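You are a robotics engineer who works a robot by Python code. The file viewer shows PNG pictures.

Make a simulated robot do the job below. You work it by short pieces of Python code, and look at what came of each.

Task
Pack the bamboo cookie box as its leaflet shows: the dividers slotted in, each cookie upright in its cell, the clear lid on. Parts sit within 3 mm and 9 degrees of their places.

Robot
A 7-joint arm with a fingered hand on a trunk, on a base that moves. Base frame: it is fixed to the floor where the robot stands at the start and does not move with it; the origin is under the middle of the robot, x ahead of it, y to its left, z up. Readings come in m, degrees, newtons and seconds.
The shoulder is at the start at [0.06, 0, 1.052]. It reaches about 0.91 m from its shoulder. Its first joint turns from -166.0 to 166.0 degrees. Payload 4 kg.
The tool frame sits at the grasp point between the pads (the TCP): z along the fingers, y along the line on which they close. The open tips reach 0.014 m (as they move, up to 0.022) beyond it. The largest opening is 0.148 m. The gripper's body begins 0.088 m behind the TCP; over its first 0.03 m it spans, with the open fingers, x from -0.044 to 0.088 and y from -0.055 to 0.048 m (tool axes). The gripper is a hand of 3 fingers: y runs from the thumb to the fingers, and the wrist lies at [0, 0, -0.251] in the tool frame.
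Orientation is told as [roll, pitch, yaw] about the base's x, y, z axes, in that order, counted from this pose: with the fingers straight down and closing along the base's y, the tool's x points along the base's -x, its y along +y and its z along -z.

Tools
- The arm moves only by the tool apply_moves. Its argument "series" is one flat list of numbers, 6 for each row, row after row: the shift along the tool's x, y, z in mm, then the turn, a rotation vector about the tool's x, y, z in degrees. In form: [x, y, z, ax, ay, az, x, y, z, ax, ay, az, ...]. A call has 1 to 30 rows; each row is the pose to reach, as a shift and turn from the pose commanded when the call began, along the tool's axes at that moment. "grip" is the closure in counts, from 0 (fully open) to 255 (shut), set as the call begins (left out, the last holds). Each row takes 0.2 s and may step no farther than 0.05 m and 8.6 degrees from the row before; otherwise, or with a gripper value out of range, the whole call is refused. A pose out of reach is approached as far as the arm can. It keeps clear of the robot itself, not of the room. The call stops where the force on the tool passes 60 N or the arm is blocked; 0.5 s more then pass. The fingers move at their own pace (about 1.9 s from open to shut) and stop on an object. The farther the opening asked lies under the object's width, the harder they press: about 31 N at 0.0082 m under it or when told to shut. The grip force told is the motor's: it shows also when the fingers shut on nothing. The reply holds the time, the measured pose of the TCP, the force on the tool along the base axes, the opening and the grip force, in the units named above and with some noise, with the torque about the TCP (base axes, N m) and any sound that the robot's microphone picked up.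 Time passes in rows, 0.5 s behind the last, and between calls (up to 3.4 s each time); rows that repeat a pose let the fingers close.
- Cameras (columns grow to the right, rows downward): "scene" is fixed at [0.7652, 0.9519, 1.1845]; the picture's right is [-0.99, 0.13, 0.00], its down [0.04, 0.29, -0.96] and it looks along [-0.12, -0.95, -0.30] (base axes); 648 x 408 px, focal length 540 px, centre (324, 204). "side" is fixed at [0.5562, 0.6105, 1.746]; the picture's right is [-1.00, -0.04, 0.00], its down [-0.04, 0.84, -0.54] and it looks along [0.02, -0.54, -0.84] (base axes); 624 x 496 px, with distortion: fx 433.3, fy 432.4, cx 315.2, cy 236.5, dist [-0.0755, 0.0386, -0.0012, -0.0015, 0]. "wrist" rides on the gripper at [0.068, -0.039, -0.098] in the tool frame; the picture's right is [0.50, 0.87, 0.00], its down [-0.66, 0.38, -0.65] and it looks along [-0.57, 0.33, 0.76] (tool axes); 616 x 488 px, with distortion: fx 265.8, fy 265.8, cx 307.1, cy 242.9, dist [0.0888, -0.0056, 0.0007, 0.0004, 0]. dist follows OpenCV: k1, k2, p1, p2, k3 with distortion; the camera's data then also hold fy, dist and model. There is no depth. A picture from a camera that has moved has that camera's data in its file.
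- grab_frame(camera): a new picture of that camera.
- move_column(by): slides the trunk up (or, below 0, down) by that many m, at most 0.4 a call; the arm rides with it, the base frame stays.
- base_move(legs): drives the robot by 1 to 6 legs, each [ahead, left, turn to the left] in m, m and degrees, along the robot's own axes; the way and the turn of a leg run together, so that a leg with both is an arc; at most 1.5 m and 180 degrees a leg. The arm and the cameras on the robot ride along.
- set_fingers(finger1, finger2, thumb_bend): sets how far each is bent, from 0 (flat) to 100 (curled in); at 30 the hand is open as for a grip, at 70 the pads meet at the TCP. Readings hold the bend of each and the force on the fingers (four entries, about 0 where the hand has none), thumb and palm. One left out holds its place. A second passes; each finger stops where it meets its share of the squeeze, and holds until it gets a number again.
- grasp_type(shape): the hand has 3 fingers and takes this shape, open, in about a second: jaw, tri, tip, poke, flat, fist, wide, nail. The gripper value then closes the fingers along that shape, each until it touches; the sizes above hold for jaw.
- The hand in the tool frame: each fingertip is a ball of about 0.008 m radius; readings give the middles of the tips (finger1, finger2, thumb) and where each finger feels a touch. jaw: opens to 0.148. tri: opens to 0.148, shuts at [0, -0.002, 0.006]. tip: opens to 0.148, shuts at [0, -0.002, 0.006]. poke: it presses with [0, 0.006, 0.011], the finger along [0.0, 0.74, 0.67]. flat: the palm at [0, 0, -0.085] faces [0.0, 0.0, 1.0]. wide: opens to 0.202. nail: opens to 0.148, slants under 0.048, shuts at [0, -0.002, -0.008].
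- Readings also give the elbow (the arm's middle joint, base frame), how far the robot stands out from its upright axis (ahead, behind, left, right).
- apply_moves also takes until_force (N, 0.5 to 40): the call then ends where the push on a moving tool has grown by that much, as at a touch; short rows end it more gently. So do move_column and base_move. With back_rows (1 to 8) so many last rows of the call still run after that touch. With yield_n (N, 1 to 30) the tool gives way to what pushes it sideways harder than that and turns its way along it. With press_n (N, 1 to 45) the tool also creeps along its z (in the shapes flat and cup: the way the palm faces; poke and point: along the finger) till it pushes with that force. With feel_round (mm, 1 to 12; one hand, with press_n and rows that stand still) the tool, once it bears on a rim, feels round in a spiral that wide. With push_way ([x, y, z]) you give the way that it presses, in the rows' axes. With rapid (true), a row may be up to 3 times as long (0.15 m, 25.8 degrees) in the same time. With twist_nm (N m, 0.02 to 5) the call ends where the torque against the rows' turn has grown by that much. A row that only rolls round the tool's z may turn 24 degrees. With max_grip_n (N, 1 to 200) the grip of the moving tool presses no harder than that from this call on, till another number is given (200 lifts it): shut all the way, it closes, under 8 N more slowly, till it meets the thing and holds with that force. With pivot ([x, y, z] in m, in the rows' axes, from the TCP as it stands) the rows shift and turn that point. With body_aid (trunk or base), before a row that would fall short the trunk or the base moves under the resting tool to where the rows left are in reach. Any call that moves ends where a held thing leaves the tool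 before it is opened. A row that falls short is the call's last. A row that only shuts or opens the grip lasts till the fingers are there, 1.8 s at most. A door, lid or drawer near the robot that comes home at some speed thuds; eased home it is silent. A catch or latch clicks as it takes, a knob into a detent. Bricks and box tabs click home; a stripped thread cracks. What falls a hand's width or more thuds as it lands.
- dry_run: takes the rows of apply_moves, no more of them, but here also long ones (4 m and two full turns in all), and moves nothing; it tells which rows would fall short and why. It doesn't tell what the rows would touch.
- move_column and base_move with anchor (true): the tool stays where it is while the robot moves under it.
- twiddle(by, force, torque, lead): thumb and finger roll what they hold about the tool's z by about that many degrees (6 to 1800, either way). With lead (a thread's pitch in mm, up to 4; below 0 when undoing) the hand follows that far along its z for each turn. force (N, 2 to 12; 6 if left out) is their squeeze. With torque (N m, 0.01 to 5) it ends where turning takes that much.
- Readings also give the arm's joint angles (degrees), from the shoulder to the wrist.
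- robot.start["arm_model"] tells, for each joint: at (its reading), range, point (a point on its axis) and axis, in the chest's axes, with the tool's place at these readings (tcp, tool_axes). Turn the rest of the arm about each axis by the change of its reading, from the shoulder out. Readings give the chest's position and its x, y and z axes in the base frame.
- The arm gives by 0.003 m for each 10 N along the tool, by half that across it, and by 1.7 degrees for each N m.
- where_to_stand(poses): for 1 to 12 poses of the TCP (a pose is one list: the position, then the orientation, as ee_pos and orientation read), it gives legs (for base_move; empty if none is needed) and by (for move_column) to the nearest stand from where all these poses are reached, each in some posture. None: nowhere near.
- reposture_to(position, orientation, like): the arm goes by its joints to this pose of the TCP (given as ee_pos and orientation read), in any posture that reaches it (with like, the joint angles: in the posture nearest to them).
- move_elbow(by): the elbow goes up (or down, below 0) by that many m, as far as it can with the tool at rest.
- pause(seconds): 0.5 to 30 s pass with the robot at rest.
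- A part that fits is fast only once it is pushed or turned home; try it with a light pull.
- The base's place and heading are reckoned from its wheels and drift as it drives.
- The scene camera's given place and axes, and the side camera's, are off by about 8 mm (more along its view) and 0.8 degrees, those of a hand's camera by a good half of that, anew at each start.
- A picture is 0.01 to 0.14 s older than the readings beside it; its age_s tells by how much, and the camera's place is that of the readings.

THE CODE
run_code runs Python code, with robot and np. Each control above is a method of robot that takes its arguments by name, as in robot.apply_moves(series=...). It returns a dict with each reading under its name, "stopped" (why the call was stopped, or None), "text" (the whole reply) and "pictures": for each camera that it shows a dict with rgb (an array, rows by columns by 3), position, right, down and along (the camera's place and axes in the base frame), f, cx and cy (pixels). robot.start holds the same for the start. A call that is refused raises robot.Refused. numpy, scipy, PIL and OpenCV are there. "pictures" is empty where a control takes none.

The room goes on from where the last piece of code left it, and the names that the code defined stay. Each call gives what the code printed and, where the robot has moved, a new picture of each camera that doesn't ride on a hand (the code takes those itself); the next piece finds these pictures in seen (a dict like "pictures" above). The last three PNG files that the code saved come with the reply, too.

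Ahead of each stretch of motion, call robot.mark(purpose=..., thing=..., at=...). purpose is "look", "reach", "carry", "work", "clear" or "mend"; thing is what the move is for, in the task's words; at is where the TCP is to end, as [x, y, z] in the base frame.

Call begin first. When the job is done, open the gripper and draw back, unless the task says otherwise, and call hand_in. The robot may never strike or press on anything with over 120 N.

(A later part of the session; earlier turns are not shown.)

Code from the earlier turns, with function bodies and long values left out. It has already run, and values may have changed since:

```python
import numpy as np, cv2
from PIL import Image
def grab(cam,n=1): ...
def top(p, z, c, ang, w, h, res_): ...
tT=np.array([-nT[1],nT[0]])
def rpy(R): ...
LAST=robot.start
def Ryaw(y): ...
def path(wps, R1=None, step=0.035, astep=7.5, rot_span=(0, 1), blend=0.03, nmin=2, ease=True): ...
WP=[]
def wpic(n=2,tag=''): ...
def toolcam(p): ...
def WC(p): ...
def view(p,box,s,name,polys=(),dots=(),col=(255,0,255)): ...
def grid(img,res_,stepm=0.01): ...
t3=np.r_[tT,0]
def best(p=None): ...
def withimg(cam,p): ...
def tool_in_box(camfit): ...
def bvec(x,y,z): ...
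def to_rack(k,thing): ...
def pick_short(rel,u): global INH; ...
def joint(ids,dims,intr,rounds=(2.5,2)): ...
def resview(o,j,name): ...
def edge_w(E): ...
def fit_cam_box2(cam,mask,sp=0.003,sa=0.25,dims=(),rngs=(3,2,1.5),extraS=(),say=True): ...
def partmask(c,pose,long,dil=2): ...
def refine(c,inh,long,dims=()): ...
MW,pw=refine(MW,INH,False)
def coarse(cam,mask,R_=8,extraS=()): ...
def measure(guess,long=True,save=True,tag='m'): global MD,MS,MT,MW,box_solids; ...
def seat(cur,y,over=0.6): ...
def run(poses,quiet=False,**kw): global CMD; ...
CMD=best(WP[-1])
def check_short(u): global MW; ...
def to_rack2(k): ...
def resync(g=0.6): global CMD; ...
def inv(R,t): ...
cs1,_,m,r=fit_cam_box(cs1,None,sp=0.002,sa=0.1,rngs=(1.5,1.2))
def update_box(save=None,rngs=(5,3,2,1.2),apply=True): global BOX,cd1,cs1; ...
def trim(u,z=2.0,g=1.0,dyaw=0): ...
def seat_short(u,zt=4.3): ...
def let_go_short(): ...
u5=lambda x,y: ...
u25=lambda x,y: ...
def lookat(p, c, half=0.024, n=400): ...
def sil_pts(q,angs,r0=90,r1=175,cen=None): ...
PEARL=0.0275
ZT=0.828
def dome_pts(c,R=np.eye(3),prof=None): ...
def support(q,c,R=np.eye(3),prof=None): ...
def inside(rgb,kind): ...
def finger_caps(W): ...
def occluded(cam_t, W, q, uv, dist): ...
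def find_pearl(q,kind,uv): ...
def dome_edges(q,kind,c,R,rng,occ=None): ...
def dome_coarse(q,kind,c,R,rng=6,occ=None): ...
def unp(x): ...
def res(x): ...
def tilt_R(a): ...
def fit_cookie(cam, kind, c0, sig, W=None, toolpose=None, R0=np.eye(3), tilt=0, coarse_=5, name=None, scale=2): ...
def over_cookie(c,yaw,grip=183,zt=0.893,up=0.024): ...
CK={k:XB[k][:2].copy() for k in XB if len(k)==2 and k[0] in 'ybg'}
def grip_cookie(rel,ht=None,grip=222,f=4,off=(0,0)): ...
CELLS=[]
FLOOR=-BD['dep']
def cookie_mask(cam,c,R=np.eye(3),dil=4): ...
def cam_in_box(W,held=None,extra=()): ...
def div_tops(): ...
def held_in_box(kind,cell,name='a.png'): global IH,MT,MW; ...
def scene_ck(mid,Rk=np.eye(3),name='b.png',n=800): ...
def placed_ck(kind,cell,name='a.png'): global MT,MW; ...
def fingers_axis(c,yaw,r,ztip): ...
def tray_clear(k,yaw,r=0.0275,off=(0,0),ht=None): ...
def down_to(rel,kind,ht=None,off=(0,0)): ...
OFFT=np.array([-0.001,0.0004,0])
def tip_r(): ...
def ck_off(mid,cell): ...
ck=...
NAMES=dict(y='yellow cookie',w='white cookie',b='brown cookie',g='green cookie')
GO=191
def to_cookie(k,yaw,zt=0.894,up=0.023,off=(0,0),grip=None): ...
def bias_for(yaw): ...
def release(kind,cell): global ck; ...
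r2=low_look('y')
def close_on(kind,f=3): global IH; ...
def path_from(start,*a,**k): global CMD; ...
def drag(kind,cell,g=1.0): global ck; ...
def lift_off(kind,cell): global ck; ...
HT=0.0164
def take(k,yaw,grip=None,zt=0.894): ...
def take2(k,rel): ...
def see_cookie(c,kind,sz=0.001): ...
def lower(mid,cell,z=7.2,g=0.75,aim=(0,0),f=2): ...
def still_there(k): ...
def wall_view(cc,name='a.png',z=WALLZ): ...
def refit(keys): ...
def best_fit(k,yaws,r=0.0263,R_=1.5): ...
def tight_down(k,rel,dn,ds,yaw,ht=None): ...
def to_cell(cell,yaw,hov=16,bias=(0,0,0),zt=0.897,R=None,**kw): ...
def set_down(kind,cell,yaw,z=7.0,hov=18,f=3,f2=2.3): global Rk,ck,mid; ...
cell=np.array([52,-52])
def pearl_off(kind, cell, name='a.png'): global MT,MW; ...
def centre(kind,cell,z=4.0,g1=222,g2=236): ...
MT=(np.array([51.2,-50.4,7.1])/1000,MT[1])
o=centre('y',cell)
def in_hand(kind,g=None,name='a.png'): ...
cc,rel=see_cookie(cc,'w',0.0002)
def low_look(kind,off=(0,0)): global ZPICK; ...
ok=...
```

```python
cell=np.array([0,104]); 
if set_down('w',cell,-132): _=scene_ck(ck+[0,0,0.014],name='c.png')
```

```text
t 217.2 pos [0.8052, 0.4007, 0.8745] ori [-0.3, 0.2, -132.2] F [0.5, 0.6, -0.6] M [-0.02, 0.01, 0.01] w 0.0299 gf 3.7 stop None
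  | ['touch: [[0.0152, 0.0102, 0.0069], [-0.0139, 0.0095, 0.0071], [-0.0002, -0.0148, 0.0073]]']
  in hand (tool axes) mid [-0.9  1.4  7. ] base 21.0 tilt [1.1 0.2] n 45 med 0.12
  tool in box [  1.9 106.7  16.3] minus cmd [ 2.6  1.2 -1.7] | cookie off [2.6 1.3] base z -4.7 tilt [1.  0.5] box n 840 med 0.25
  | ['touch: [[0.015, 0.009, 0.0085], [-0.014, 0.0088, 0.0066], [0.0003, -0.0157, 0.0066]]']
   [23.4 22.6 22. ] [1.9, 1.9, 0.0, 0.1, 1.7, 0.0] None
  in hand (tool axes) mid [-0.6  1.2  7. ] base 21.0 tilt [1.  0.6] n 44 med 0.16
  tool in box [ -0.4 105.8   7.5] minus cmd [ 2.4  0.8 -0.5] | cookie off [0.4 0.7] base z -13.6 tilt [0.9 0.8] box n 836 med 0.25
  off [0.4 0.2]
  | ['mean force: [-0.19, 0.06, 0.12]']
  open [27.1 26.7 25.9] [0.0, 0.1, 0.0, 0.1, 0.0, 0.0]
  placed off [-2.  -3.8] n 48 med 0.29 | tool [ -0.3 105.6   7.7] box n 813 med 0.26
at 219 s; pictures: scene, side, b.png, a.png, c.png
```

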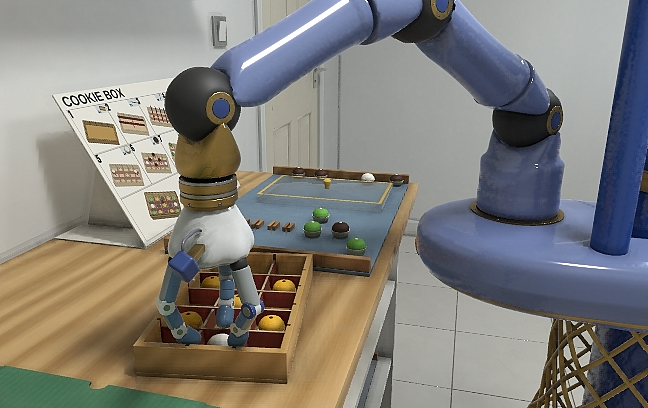

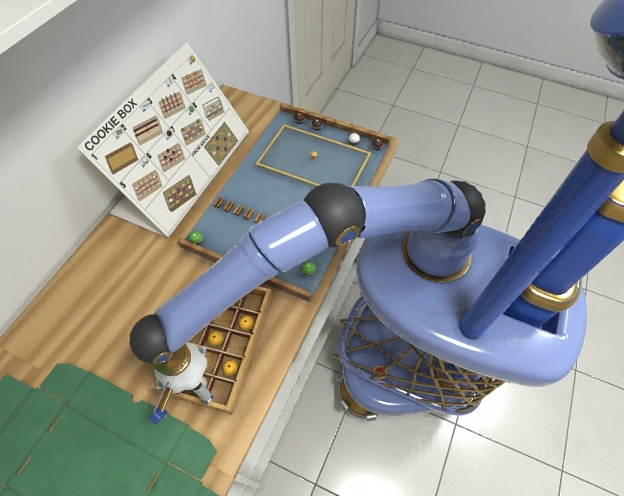

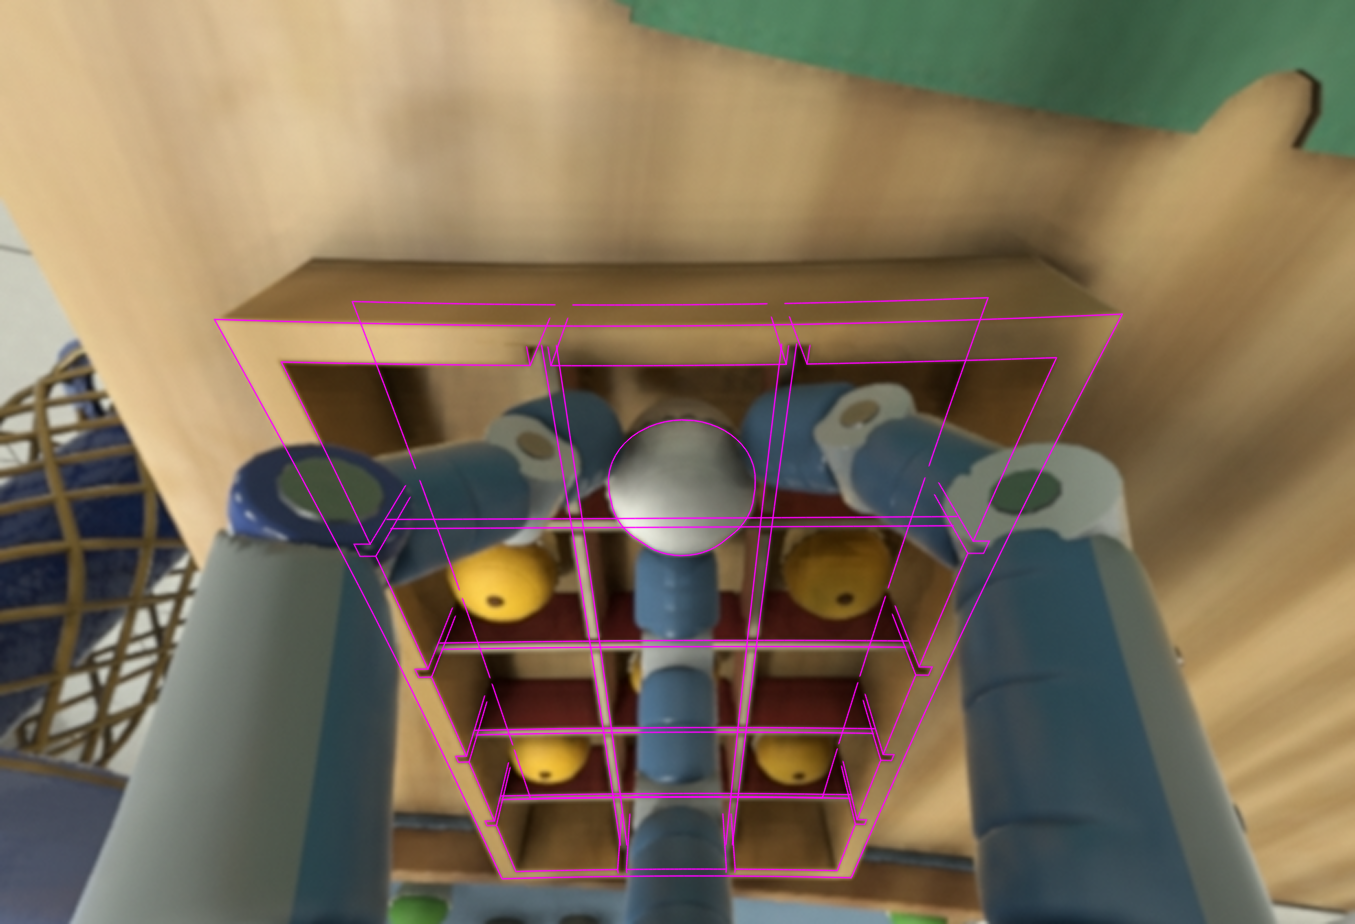

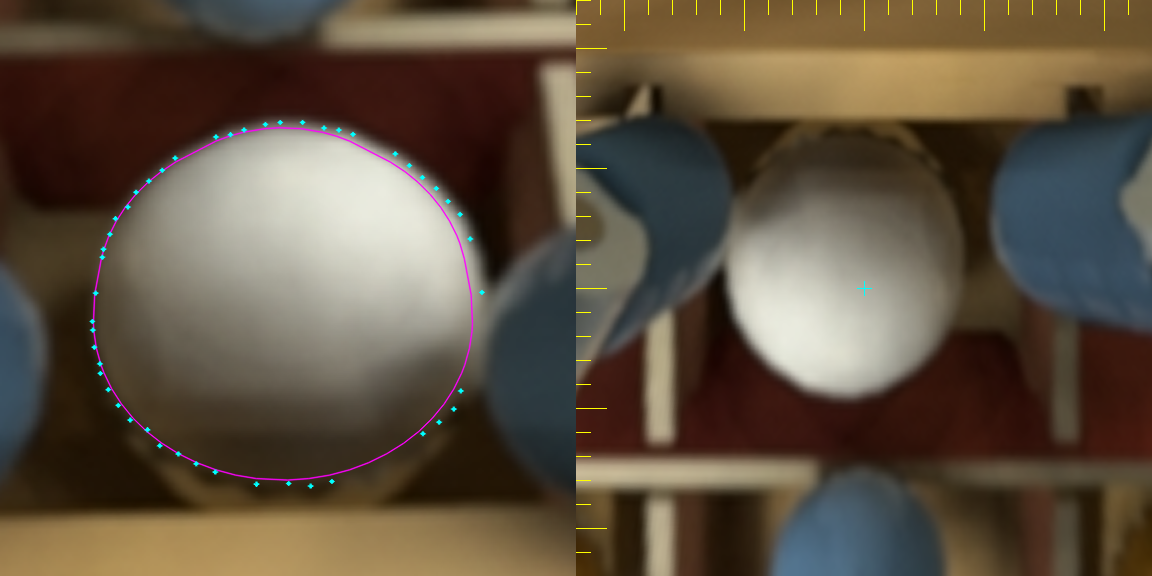

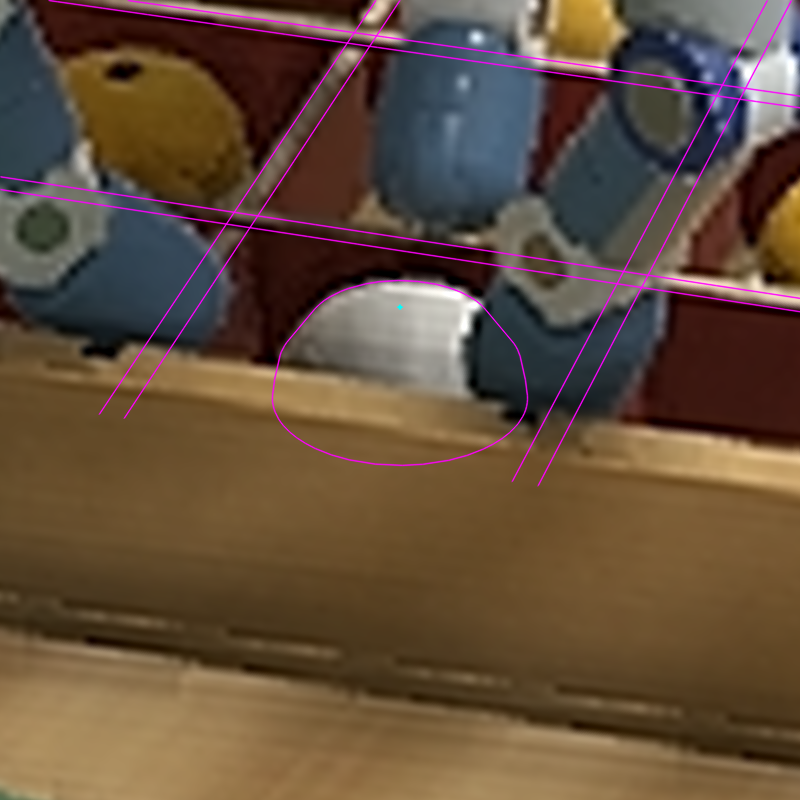

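```python
o=centre('w',cell); print(LAST['touch'])
def cage_fit(kind,cell,guess=(0,0)):
    W=WP[-1]; ck_,R_,i2,img=fit_cookie(MW,kind,[(cell[0]+guess[0])/1000,(cell[1]+guess[1])/1000,FLOOR],[0.003,0.003,0.0002],W,MT,tilt=0,coarse_=0)
    Image.fromarray(img).save('a.png'); print(np.round(ck_[:2]*1000-cell,1),i2); return ck_
_=cage_fit('w',cell); _=scene_ck(np.r_[cell/1000,FLOOR+0.014])
```

```text
[16.2 17.1 15.5] [0.0, 0.0, 0.0, 0.1, 0.0, 0.1]
  | ['mean force: [0.11, -0.24, 1.22]', 'touch: [-, [-0.0132, 0.0053, 0.014], [-0.0003, -0.012, 0.0121]]']
   [13.5 16.1 15.2] [0.1, 1.0, 0.0, 0.0, 0.7, 0.1]
  pearl None tool [  0.5 105.2   3.7] box n 804 med 0.30
[None, [-0.0132, 0.0053, 0.014], [-0.0003, -0.012, 0.0121]]
[-0.1 -0.9] n 9 med 0.23
at 221 s; pictures: scene, side, c.png, a.png, b.png
```

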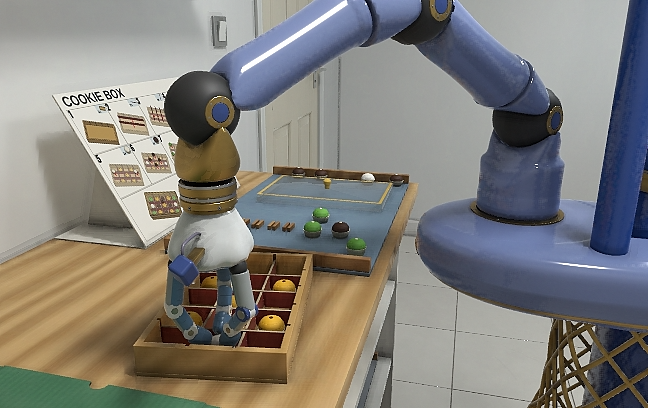

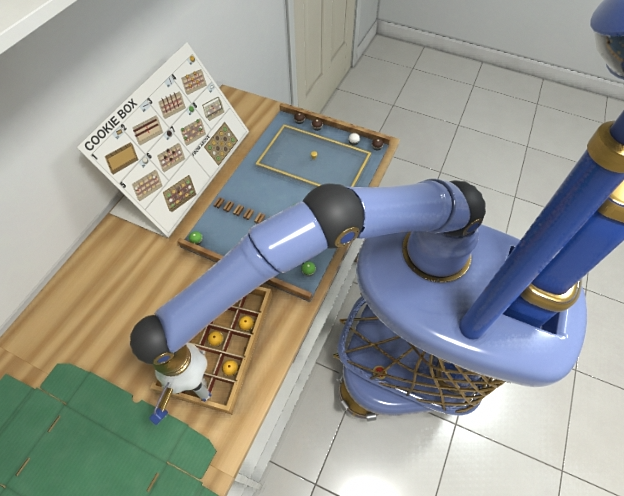

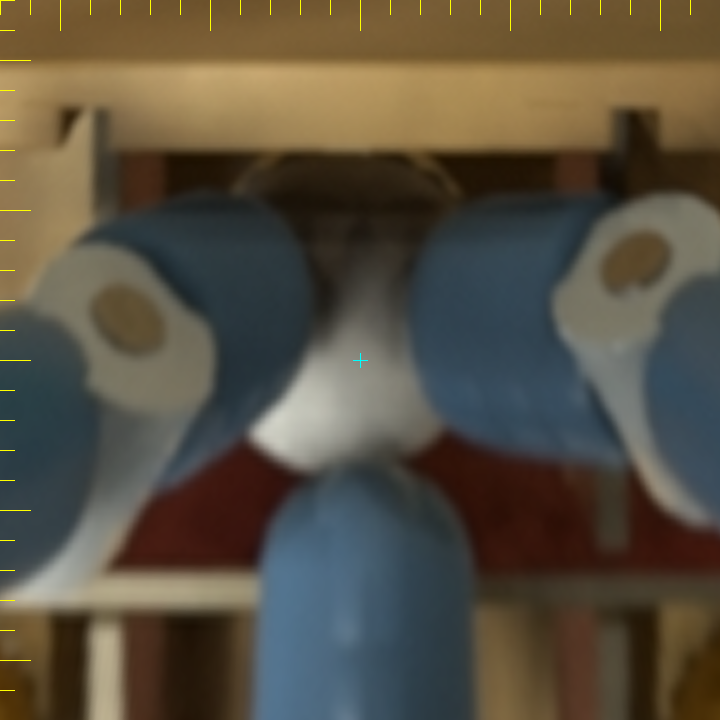

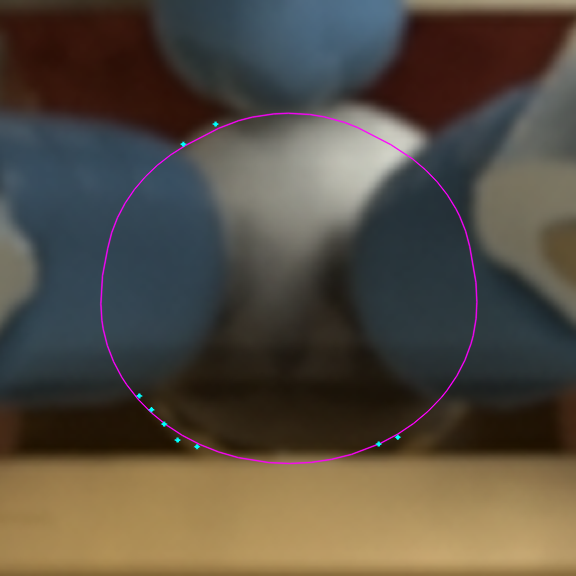

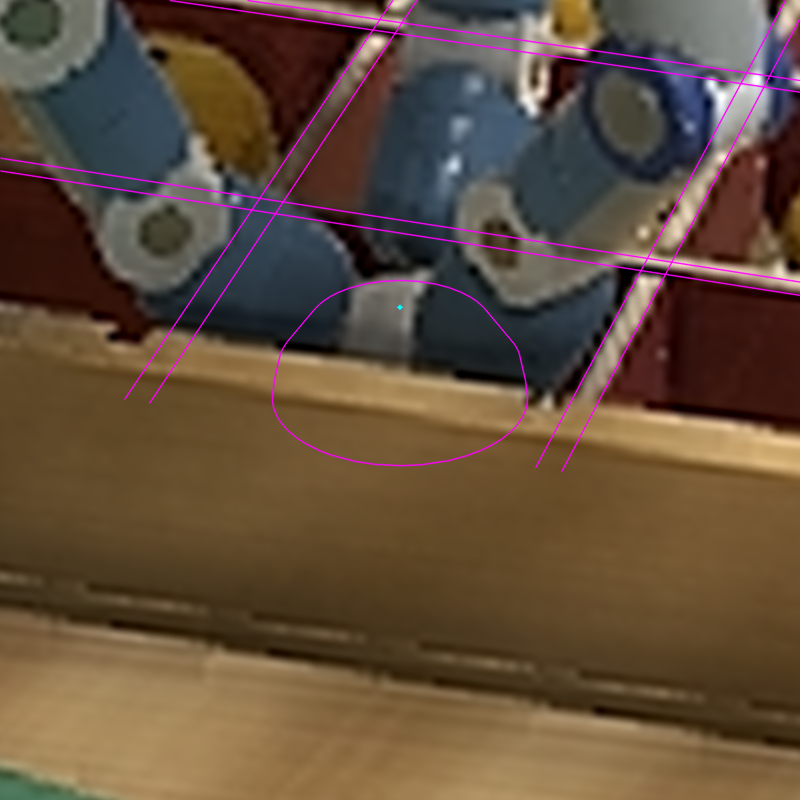

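```python
def slide(dx,dy):
    P0,Rc=CMD; run([(P0+bvec(dx*s,dy*s,0),Rc) for s in(0.5,1)],quiet=True); print('  ',tip_r(),LAST['finger forces'])
slide(1.1,1.5); pearl_off('w',cell,'c.png')
lift_off('w',cell); _=scene_ck(ck+[0,0,0.014])
```

```text
| ['touch: [-, [-0.0132, 0.0041, 0.0135], [-0.0011, -0.0121, 0.0115]]']
   [13.5 16.1 15.2] [0.0, 0.6, 0.0, 0.0, 0.8, 0.0]
  pearl None tool [  1.3 106.5   3.6] box n 773 med 0.29
  placed off [-3.  -1.7] n 24 med 0.32 | tool [  1.  106.6  27.2] box n 793 med 0.22
at 223 s; pictures: scene, side, c.png, a.png, b.png
```

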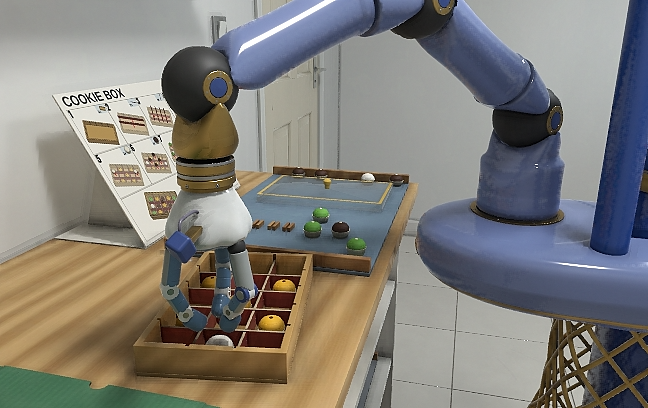

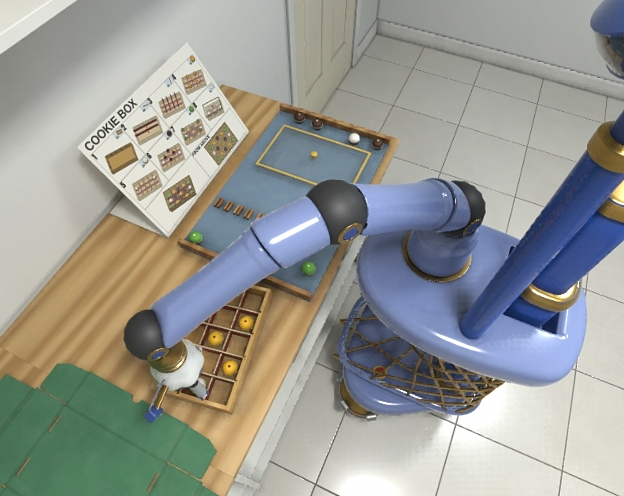

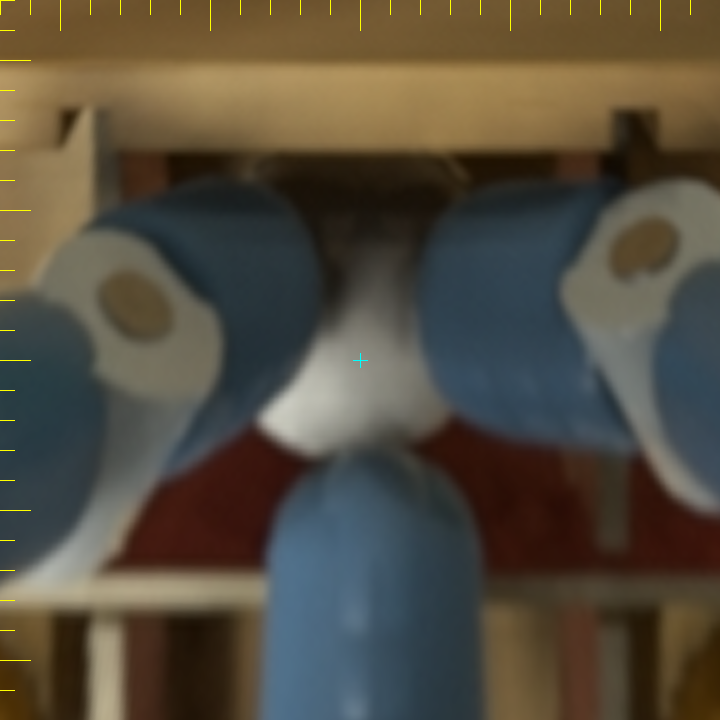

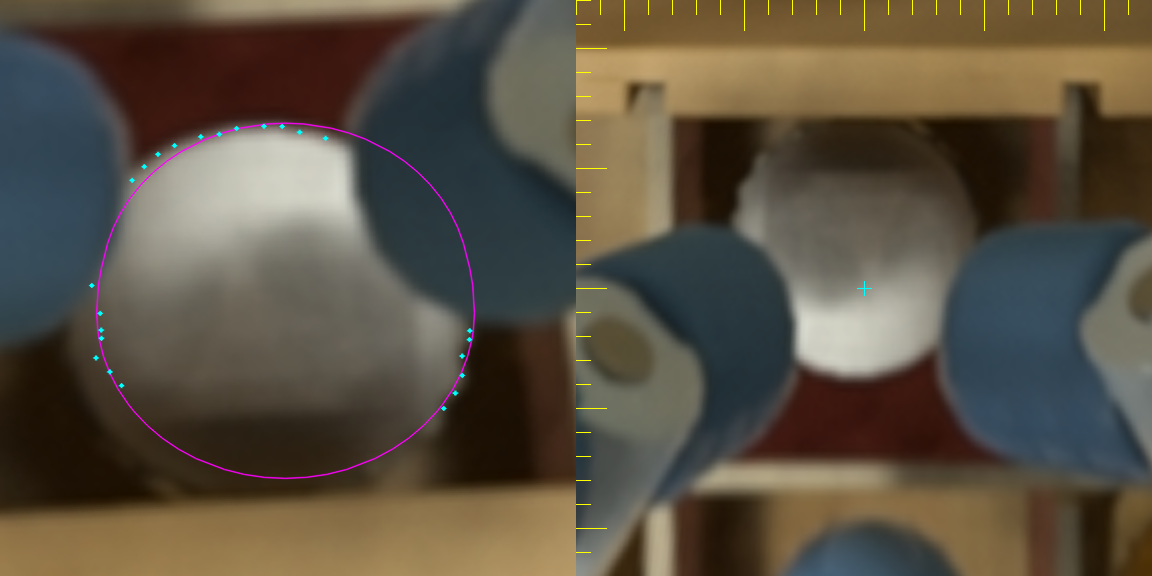

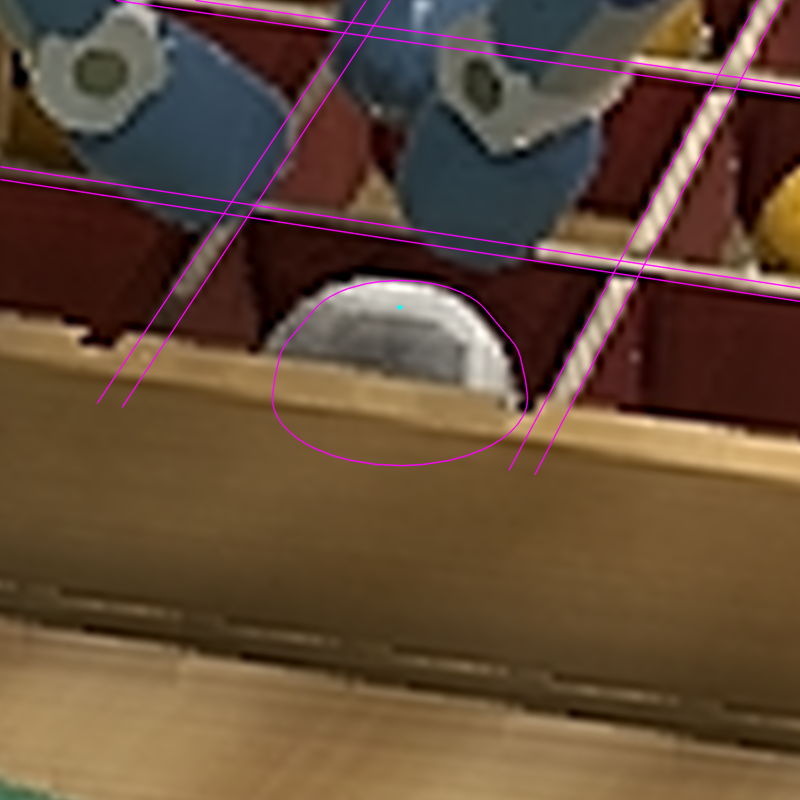

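```python
_inside=inside
WMODE='box'
def inside(rgb,kind):
    if kind=='w' and WMODE=='box':
        a=rgb.astype(np.float32); return 60*np.log(a[...,2]+6)-25*np.log(a[...,0]+6)
    return _inside(rgb,kind)
ims=[]
for W in [w for w in WP if w['tag']=='pl'][-2:]:
    c,info=cam_in_box(W,None,[('w',0,104)]); 
    ck,Rk,i2,img=fit_cookie(c,'w',[0,0.104,FLOOR],[0.02,0.02,0.0002],W,tool_in_box(c),tilt=0,coarse_=4); print(np.round(ck[:2]*1000-cell,1),i2); ims.append(img)
S=withimg(cs1,grab('scene',8)); q=lookat(S,ck+[0,0,0.014],0.024,576); P=support(q,ck)[1]; ims.append(view(q,(0,0,576,576),1,None,[np.vstack([P,P[:1]])]))
Image.fromarray(np.hstack(ims)).save('a.png')
```

```text
[-1.5 -4. ] n 36 med 0.34
[-3.5 -1. ] n 21 med 0.39
at 223 s; pictures: a.png
```

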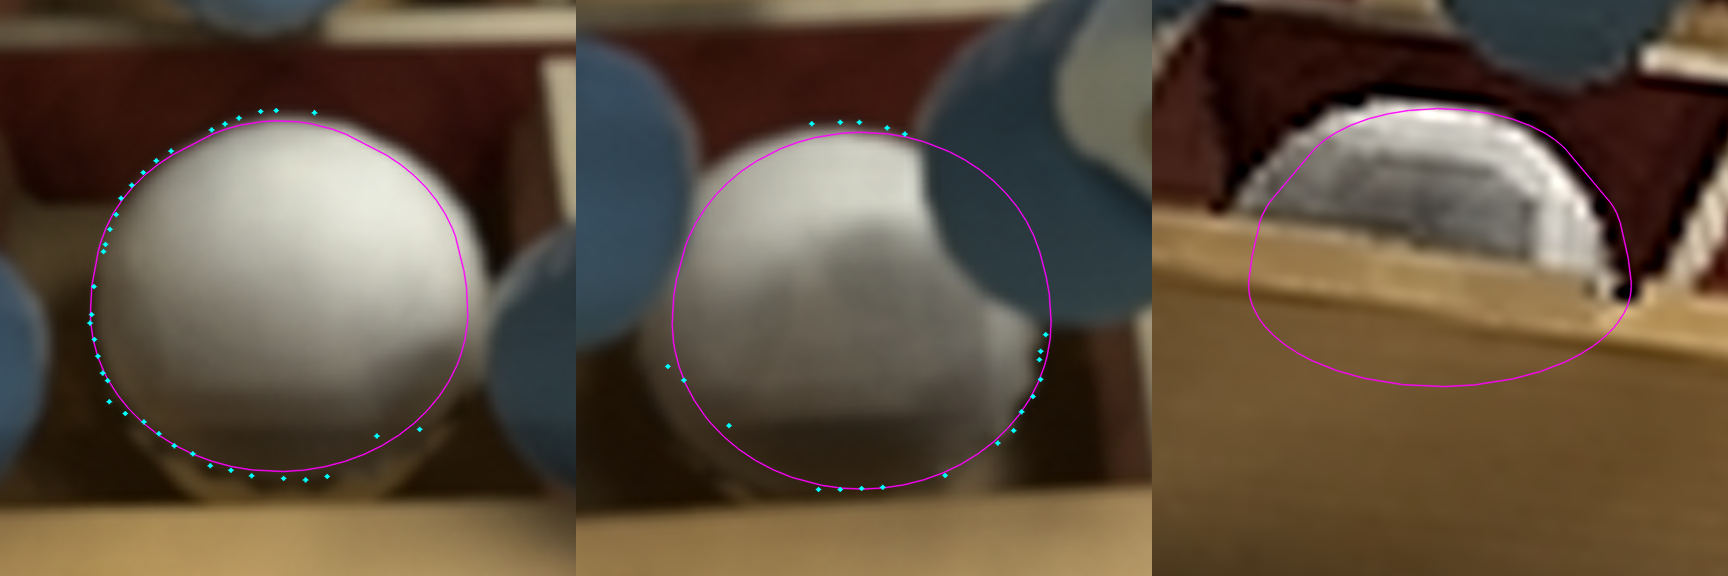

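```python
inside=_inside
CELLS.append(('w',0,104)); CK.pop('w1')
CK['w2']=CK['w2']+np.array([0,-0.002]); still_there('w2')
for o in best_fit('w2',range(-112,-50,3),R_=1.5): print(o)
```

```text
side cam w2 [-1.9  3.2] n 49 med 0.38
(np.float64(-0.2), -103, np.float64(-1.5), np.float64(-1.5), (np.float64(-1.0), 'wall'), np.float64(-0.2))
(np.float64(-0.2), -103, np.float64(-1.0), np.float64(-1.5), (np.float64(-1.0), 'wall'), np.float64(-0.1))
(np.float64(-0.2), -103, np.float64(-0.5), np.float64(-1.5), (np.float64(-1.0), 'wall'), np.float64(0.1))
(np.float64(-0.2), -103, np.float64(0.0), np.float64(-1.5), (np.float64(-1.0), 'wall'), np.float64(0.3))
at 223 s; pictures: none, as the robot has not moved
```

```python
_see=see_cookie
def see_cookie(c,kind,sz=None): return _see(c,kind,sz or(0.0002 if kind=='w' else 0.001))
CK['w2']=CK['w2']+np.array([-0.001,0.001])
cc,rel=to_cookie('w2',-62,grip=GO+2,off=-tT*0.001,zt=0.90)
wall_view(cc)
```

```text
t 227.8 pos [0.4787, -0.3206, 0.8735] ori [0.0, 0.0, -62.0] F [0.2, 0.5, 0.2] M [-0.02, 0.01, 0.0] w 0.0347 gf 0.0 stop None
  cookie [ 0.4798 -0.3214  0.8284] from tool [  1.9  -1.9 -45. ] tool-cmd [-0.2 -0.3  0.1] n 60 med 0.23
at 228 s; pictures: scene, side, d.png, a.png
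```

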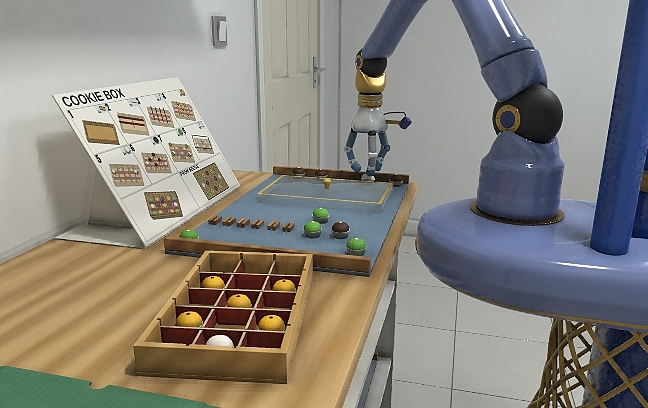

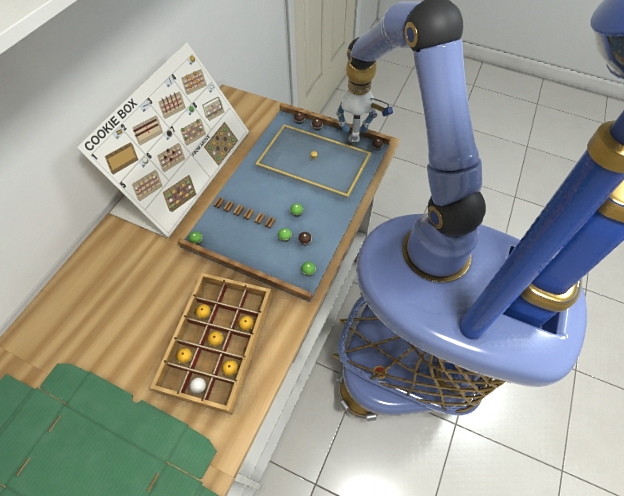

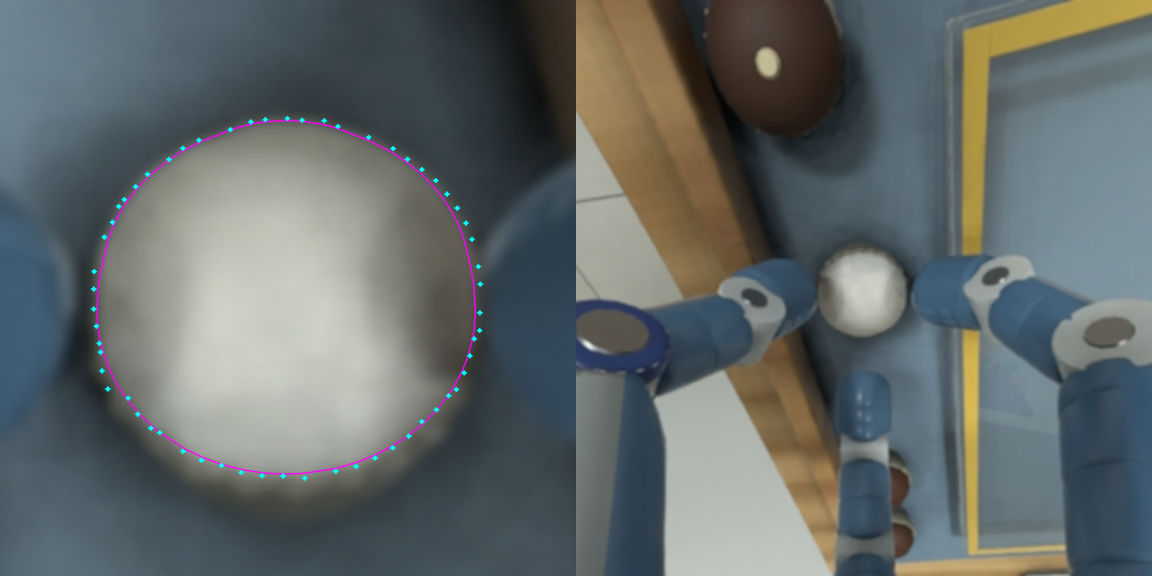

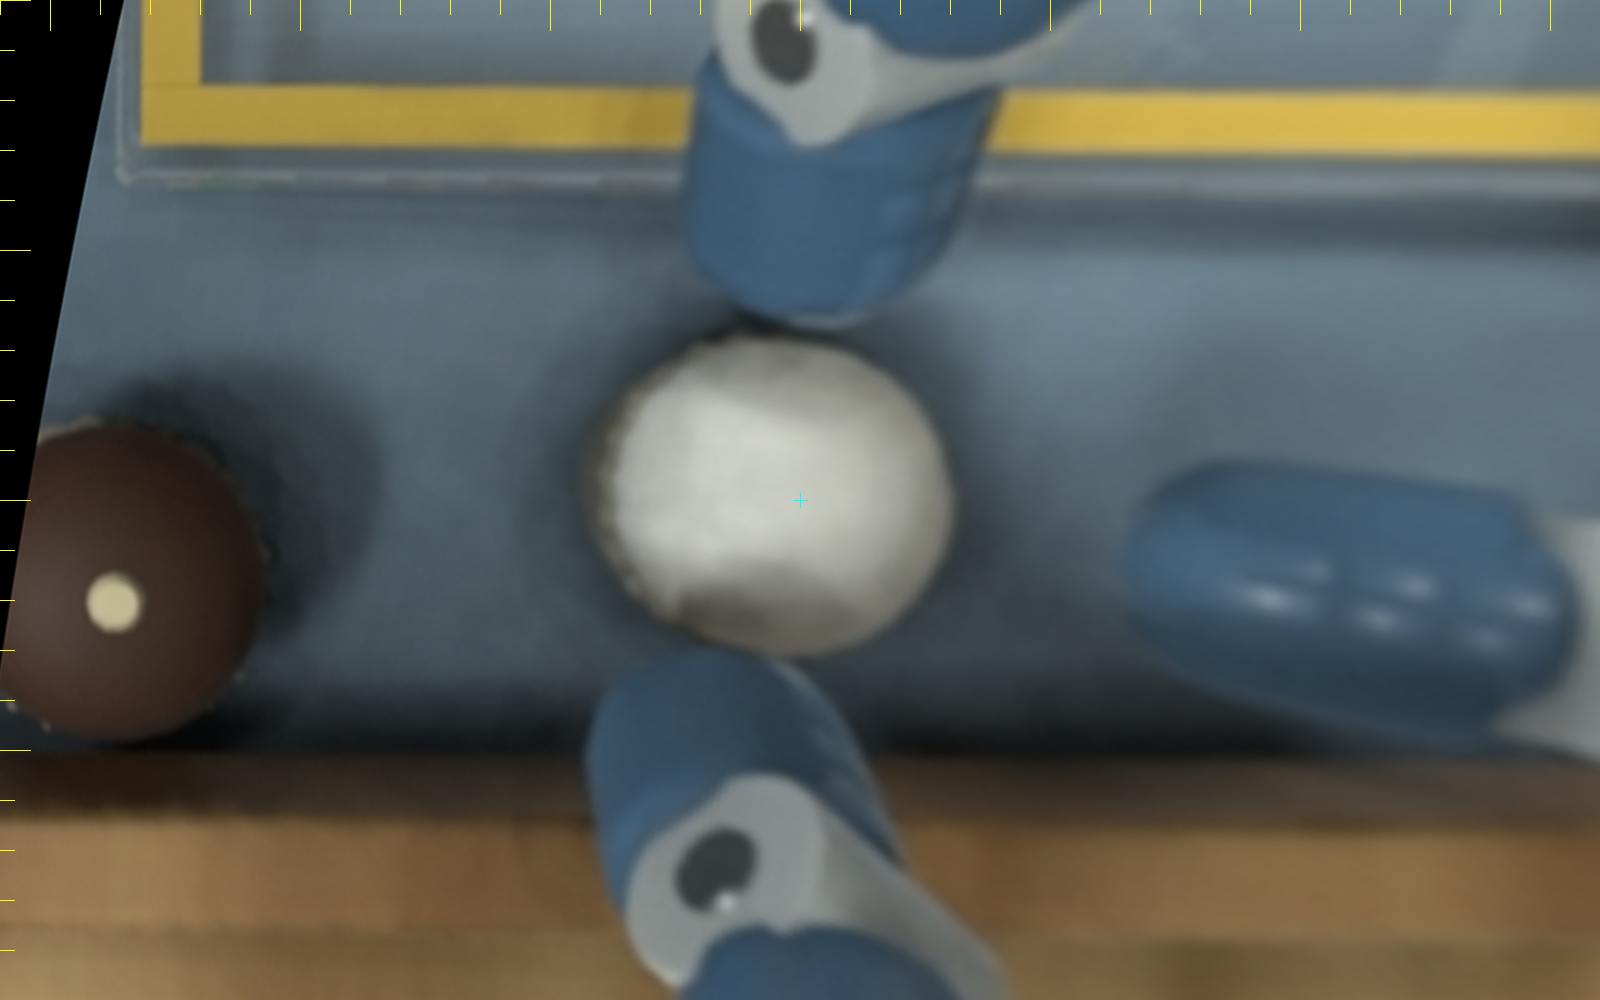

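```python
CK['w2']=cc[:2].copy(); refit(['b2']); print(CK['b2']@tT-(cc[:2]@tT-0.0324))
R=Ryaw(-82); G=CMD[0]+rel-R@OFFT+[0,0,0.0245+0.0058]
robot.mark(purpose='work',thing='clear lid',at=G.tolist())
w=G+[0,0,0.008]
run(path([w,G],R,step=0.006,astep=8,blend=0.004,rot_span=(0,0.75)))
print(LAST['finger forces'])
if max(LAST['finger forces'])<1:
    run([CMD]*2,grip=152); print(tip_r(),LAST['finger forces'])
cc,rel=see_cookie(CK['w2'],'w'); wall_view(cc)
```

```text
b2 [-0.8 -3.7] n 25 med 0.13 pearl [-0.11 -0.04]
0.023597066673230332
t 229.0 pos [0.4784, -0.3215, 0.858] ori [0.0, 0.1, -82.0] F [-0.6, 0.4, 0.1] M [-0.03, -0.01, 0.02] w 0.0347 gf 0.1 stop None
[0.0, 0.1, 0.0, 0.0, 0.0, 0.1]
t 230.0 pos [0.4785, -0.3216, 0.8583] ori [0.0, 0.1, -81.9] F [0.5, 0.6, 1.8] M [0.04, 0.01, 0.03] w 0.0584 gf 0.0 stop None
  | ['mean force: [-0.26, -0.52, 0.24]', 'touch: [[0.0339, 0.0218, 0.0122], -, -]']
[38.7 37.3 37.4] [0.9, 0.0, 0.1, 0.0, 0.0, 0.0]
  cookie [ 0.4792 -0.3218  0.8282] from tool [  0.2  -0.7 -30.6] tool-cmd [-0.4 -0.9  0.3] n 53 med 0.17
at 230 s; pictures: scene, side, d.png, a.png
```

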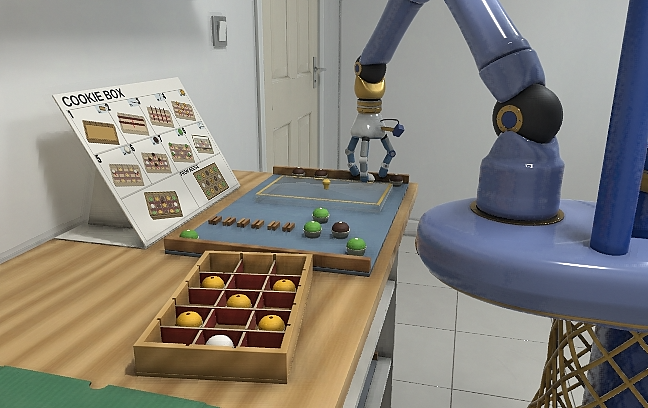

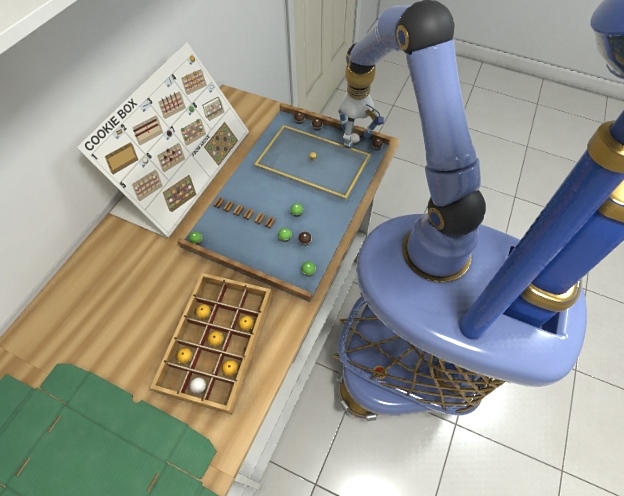

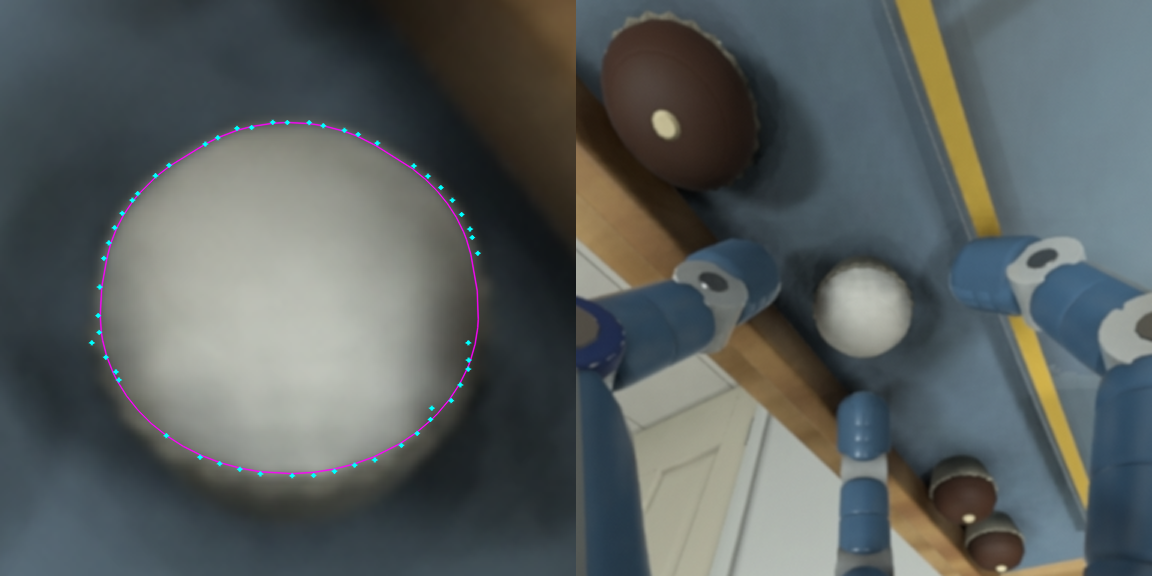

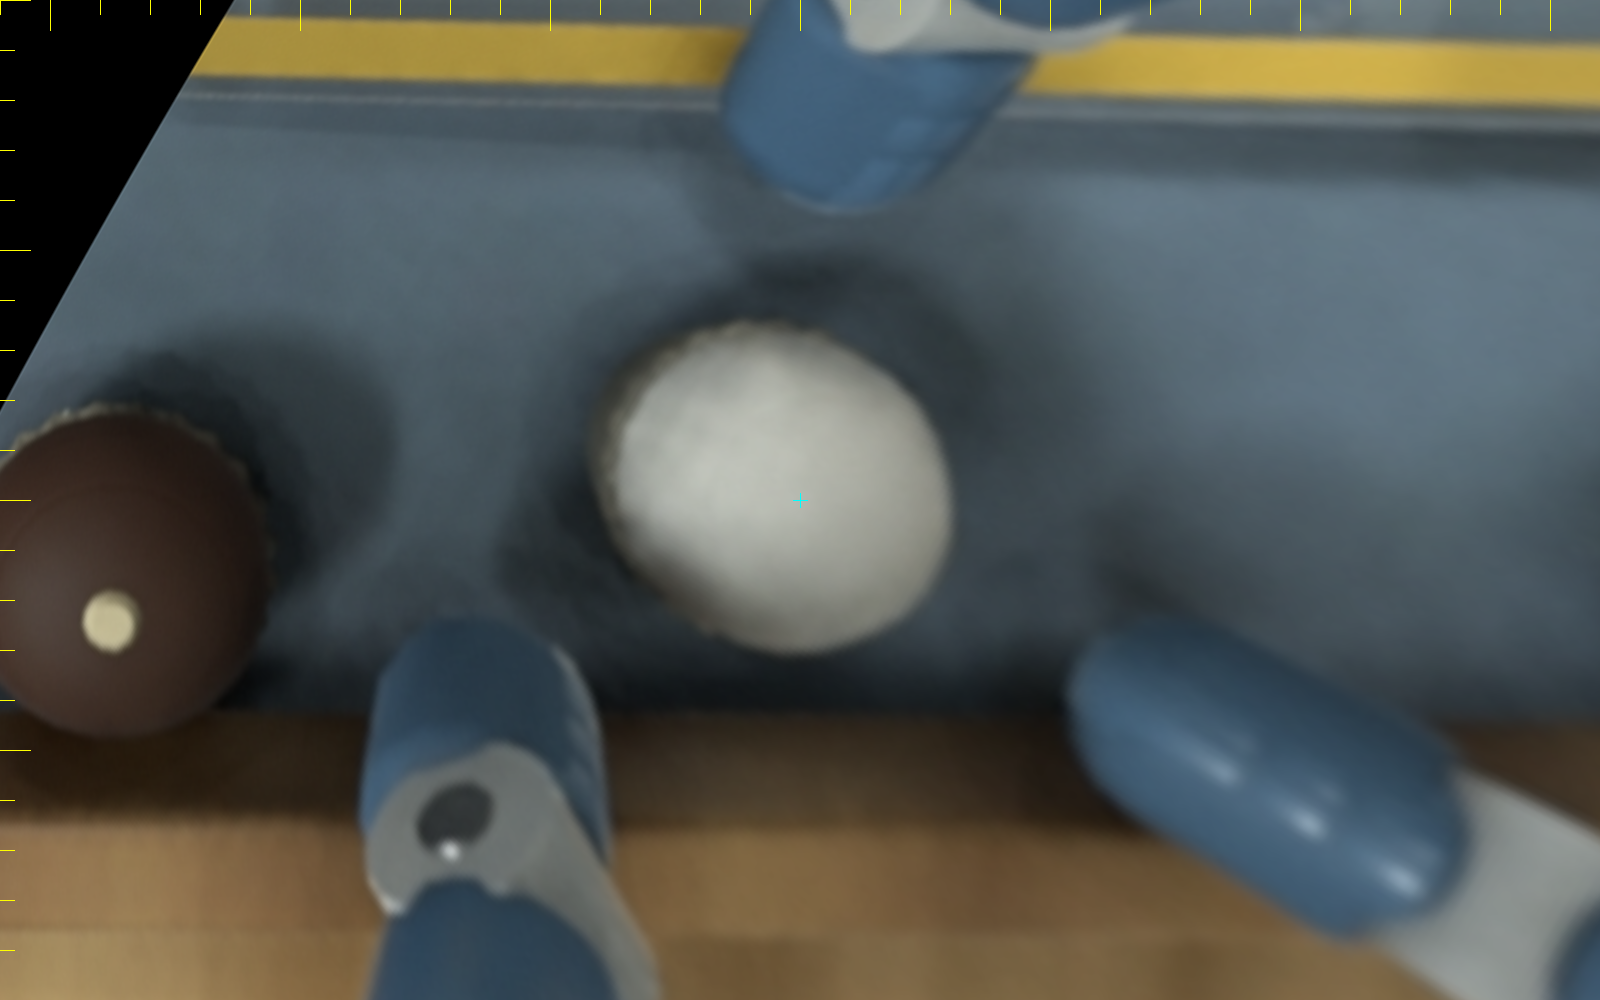

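```python
R=Ryaw(-75); off=-t3*0.0012; G=CMD[0]+rel-R@OFFT+off+[0,0,0.0162+0.0058]
robot.mark(purpose='reach',thing='white cookie',at=G.tolist())
P0,R0=CMD; Rm=Ryaw(-78.5); m=P0.copy(); m[:2]=G[:2]
run([((P0+m)/2,Rm),(m-[0,0,0.001],R),(m+(G-m)*0.55,R),(G,R)],grip=193,max_grip_n=12,until_force=3)
r2=low_look('w',off); print(tip_r())
if LAST['stopped'] is None and max(LAST['finger forces'])<0.6 and abs(-r2[2]-0.022)<0.001: ok=close_on('w'); print(ok)
```

```text
Traceback (most recent call last):
  File "code133", line 4, in <module>
    run([((P0+m)/2,Rm),(m-[0,0,0.001],R),(m+(G-m)*0.55,R),(G,R)],grip=193,max_grip_n=12,until_force=3)
    ~~~^^^^^^^^^^^^^^^^^^^^^^^^^^^^^^^^^^^^^^^^^^^^^^^^^^^^^^^^^^^^^^^^^^^^^^^^^^^^^^^^^^^^^^^^^^^^^^^
  File "code53", line 5, in run
    C0=CMD; r=keep(robot.apply_moves(series=rows_for(poses),**kw))
                   ~~~~~~~~~~~~~~~~~^^^^^^^^^^^^^^^^^^^^^^^^^^^^^
Refused: row 1 steps farther than a row can; nothing moved
at 230 s; pictures: scene, side
```

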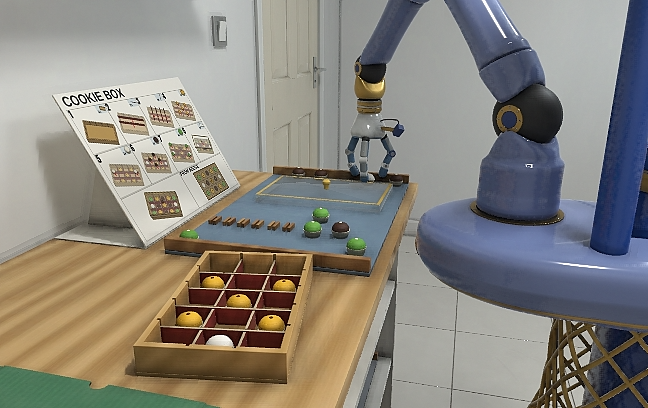

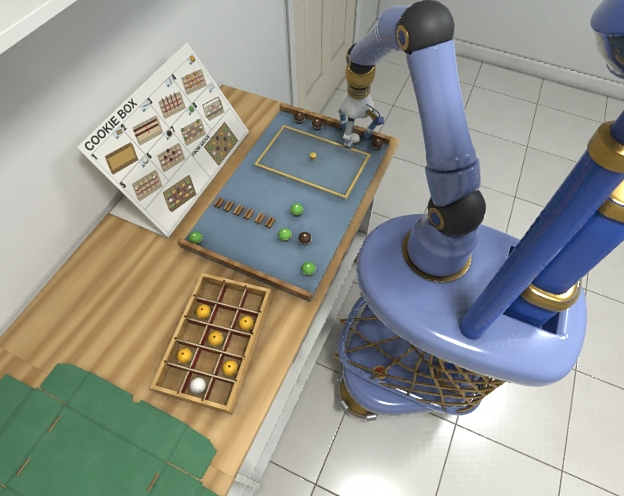

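```python
R0=np.diag([-1.,1,-1]); print(np.round(rpy(CMD[1]),1),np.round(rpy(Ryaw(-75)),1)); assert np.allclose(Ryaw(-82),CMD[1],atol=1e-6)
def w2_down():
    R=Ryaw(-75); off=-t3*0.0012; G=CMD[0]+rel-R@OFFT+off+[0,0,0.0162+0.0058]
    P0=CMD[0]; Rm=Ryaw(-78.5); m=P0.copy(); m[:2]=G[:2]
    run([((P0+m)/2,Rm),(m-[0,0,0.001],R),(m+(G-m)*0.55,R),(G,R)],grip=193,max_grip_n=12,until_force=3)
    return low_look('w',off)
r2=w2_down(); print(tip_r())
if LAST['stopped'] is None and max(LAST['finger forces'])<0.6 and abs(-r2[2]-0.022)<0.001: ok=close_on('w'); print(ok)
```

```text
[  0.   0. -82.] [  0.   0. -75.]
t 231.3 pos [0.4791, -0.3228, 0.8496] ori [-0.1, 0.1, -75.1] F [0.0, 0.4, -0.6] M [0.04, -0.01, -0.01] w 0.0361 gf 0.1 stop None
  cookie in tool axes [-0.5  0.4 21.6] n 48 med 0.13 forces [0.2, 0.1, 0.0, 0.0, 0.2, 0.0]
[25.6 25.1 23.9]
  | ['mean force: [0.08, 0.14, 0.34]', 'touch: [[0.0146, 0.0093, 0.0072], [-0.0142, 0.0088, 0.0078], [0.0003, -0.016, 0.0068]]']
  closed [23.8 23.6 22.4] [2.6 2.6 2.7] 0.0305 tip z [0.0052 0.0065 0.0059] [[0.0146, 0.0093, 0.0072], [-0.0142, 0.0088, 0.0078], [0.0003, -0.016, 0.0068]]
  in hand (tool axes) mid [-1.2  1.2  7.1] base 21.1 tilt [0.5 0.3] n 45 med 0.17
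True
at 232 s; pictures: scene, side, c.png
```

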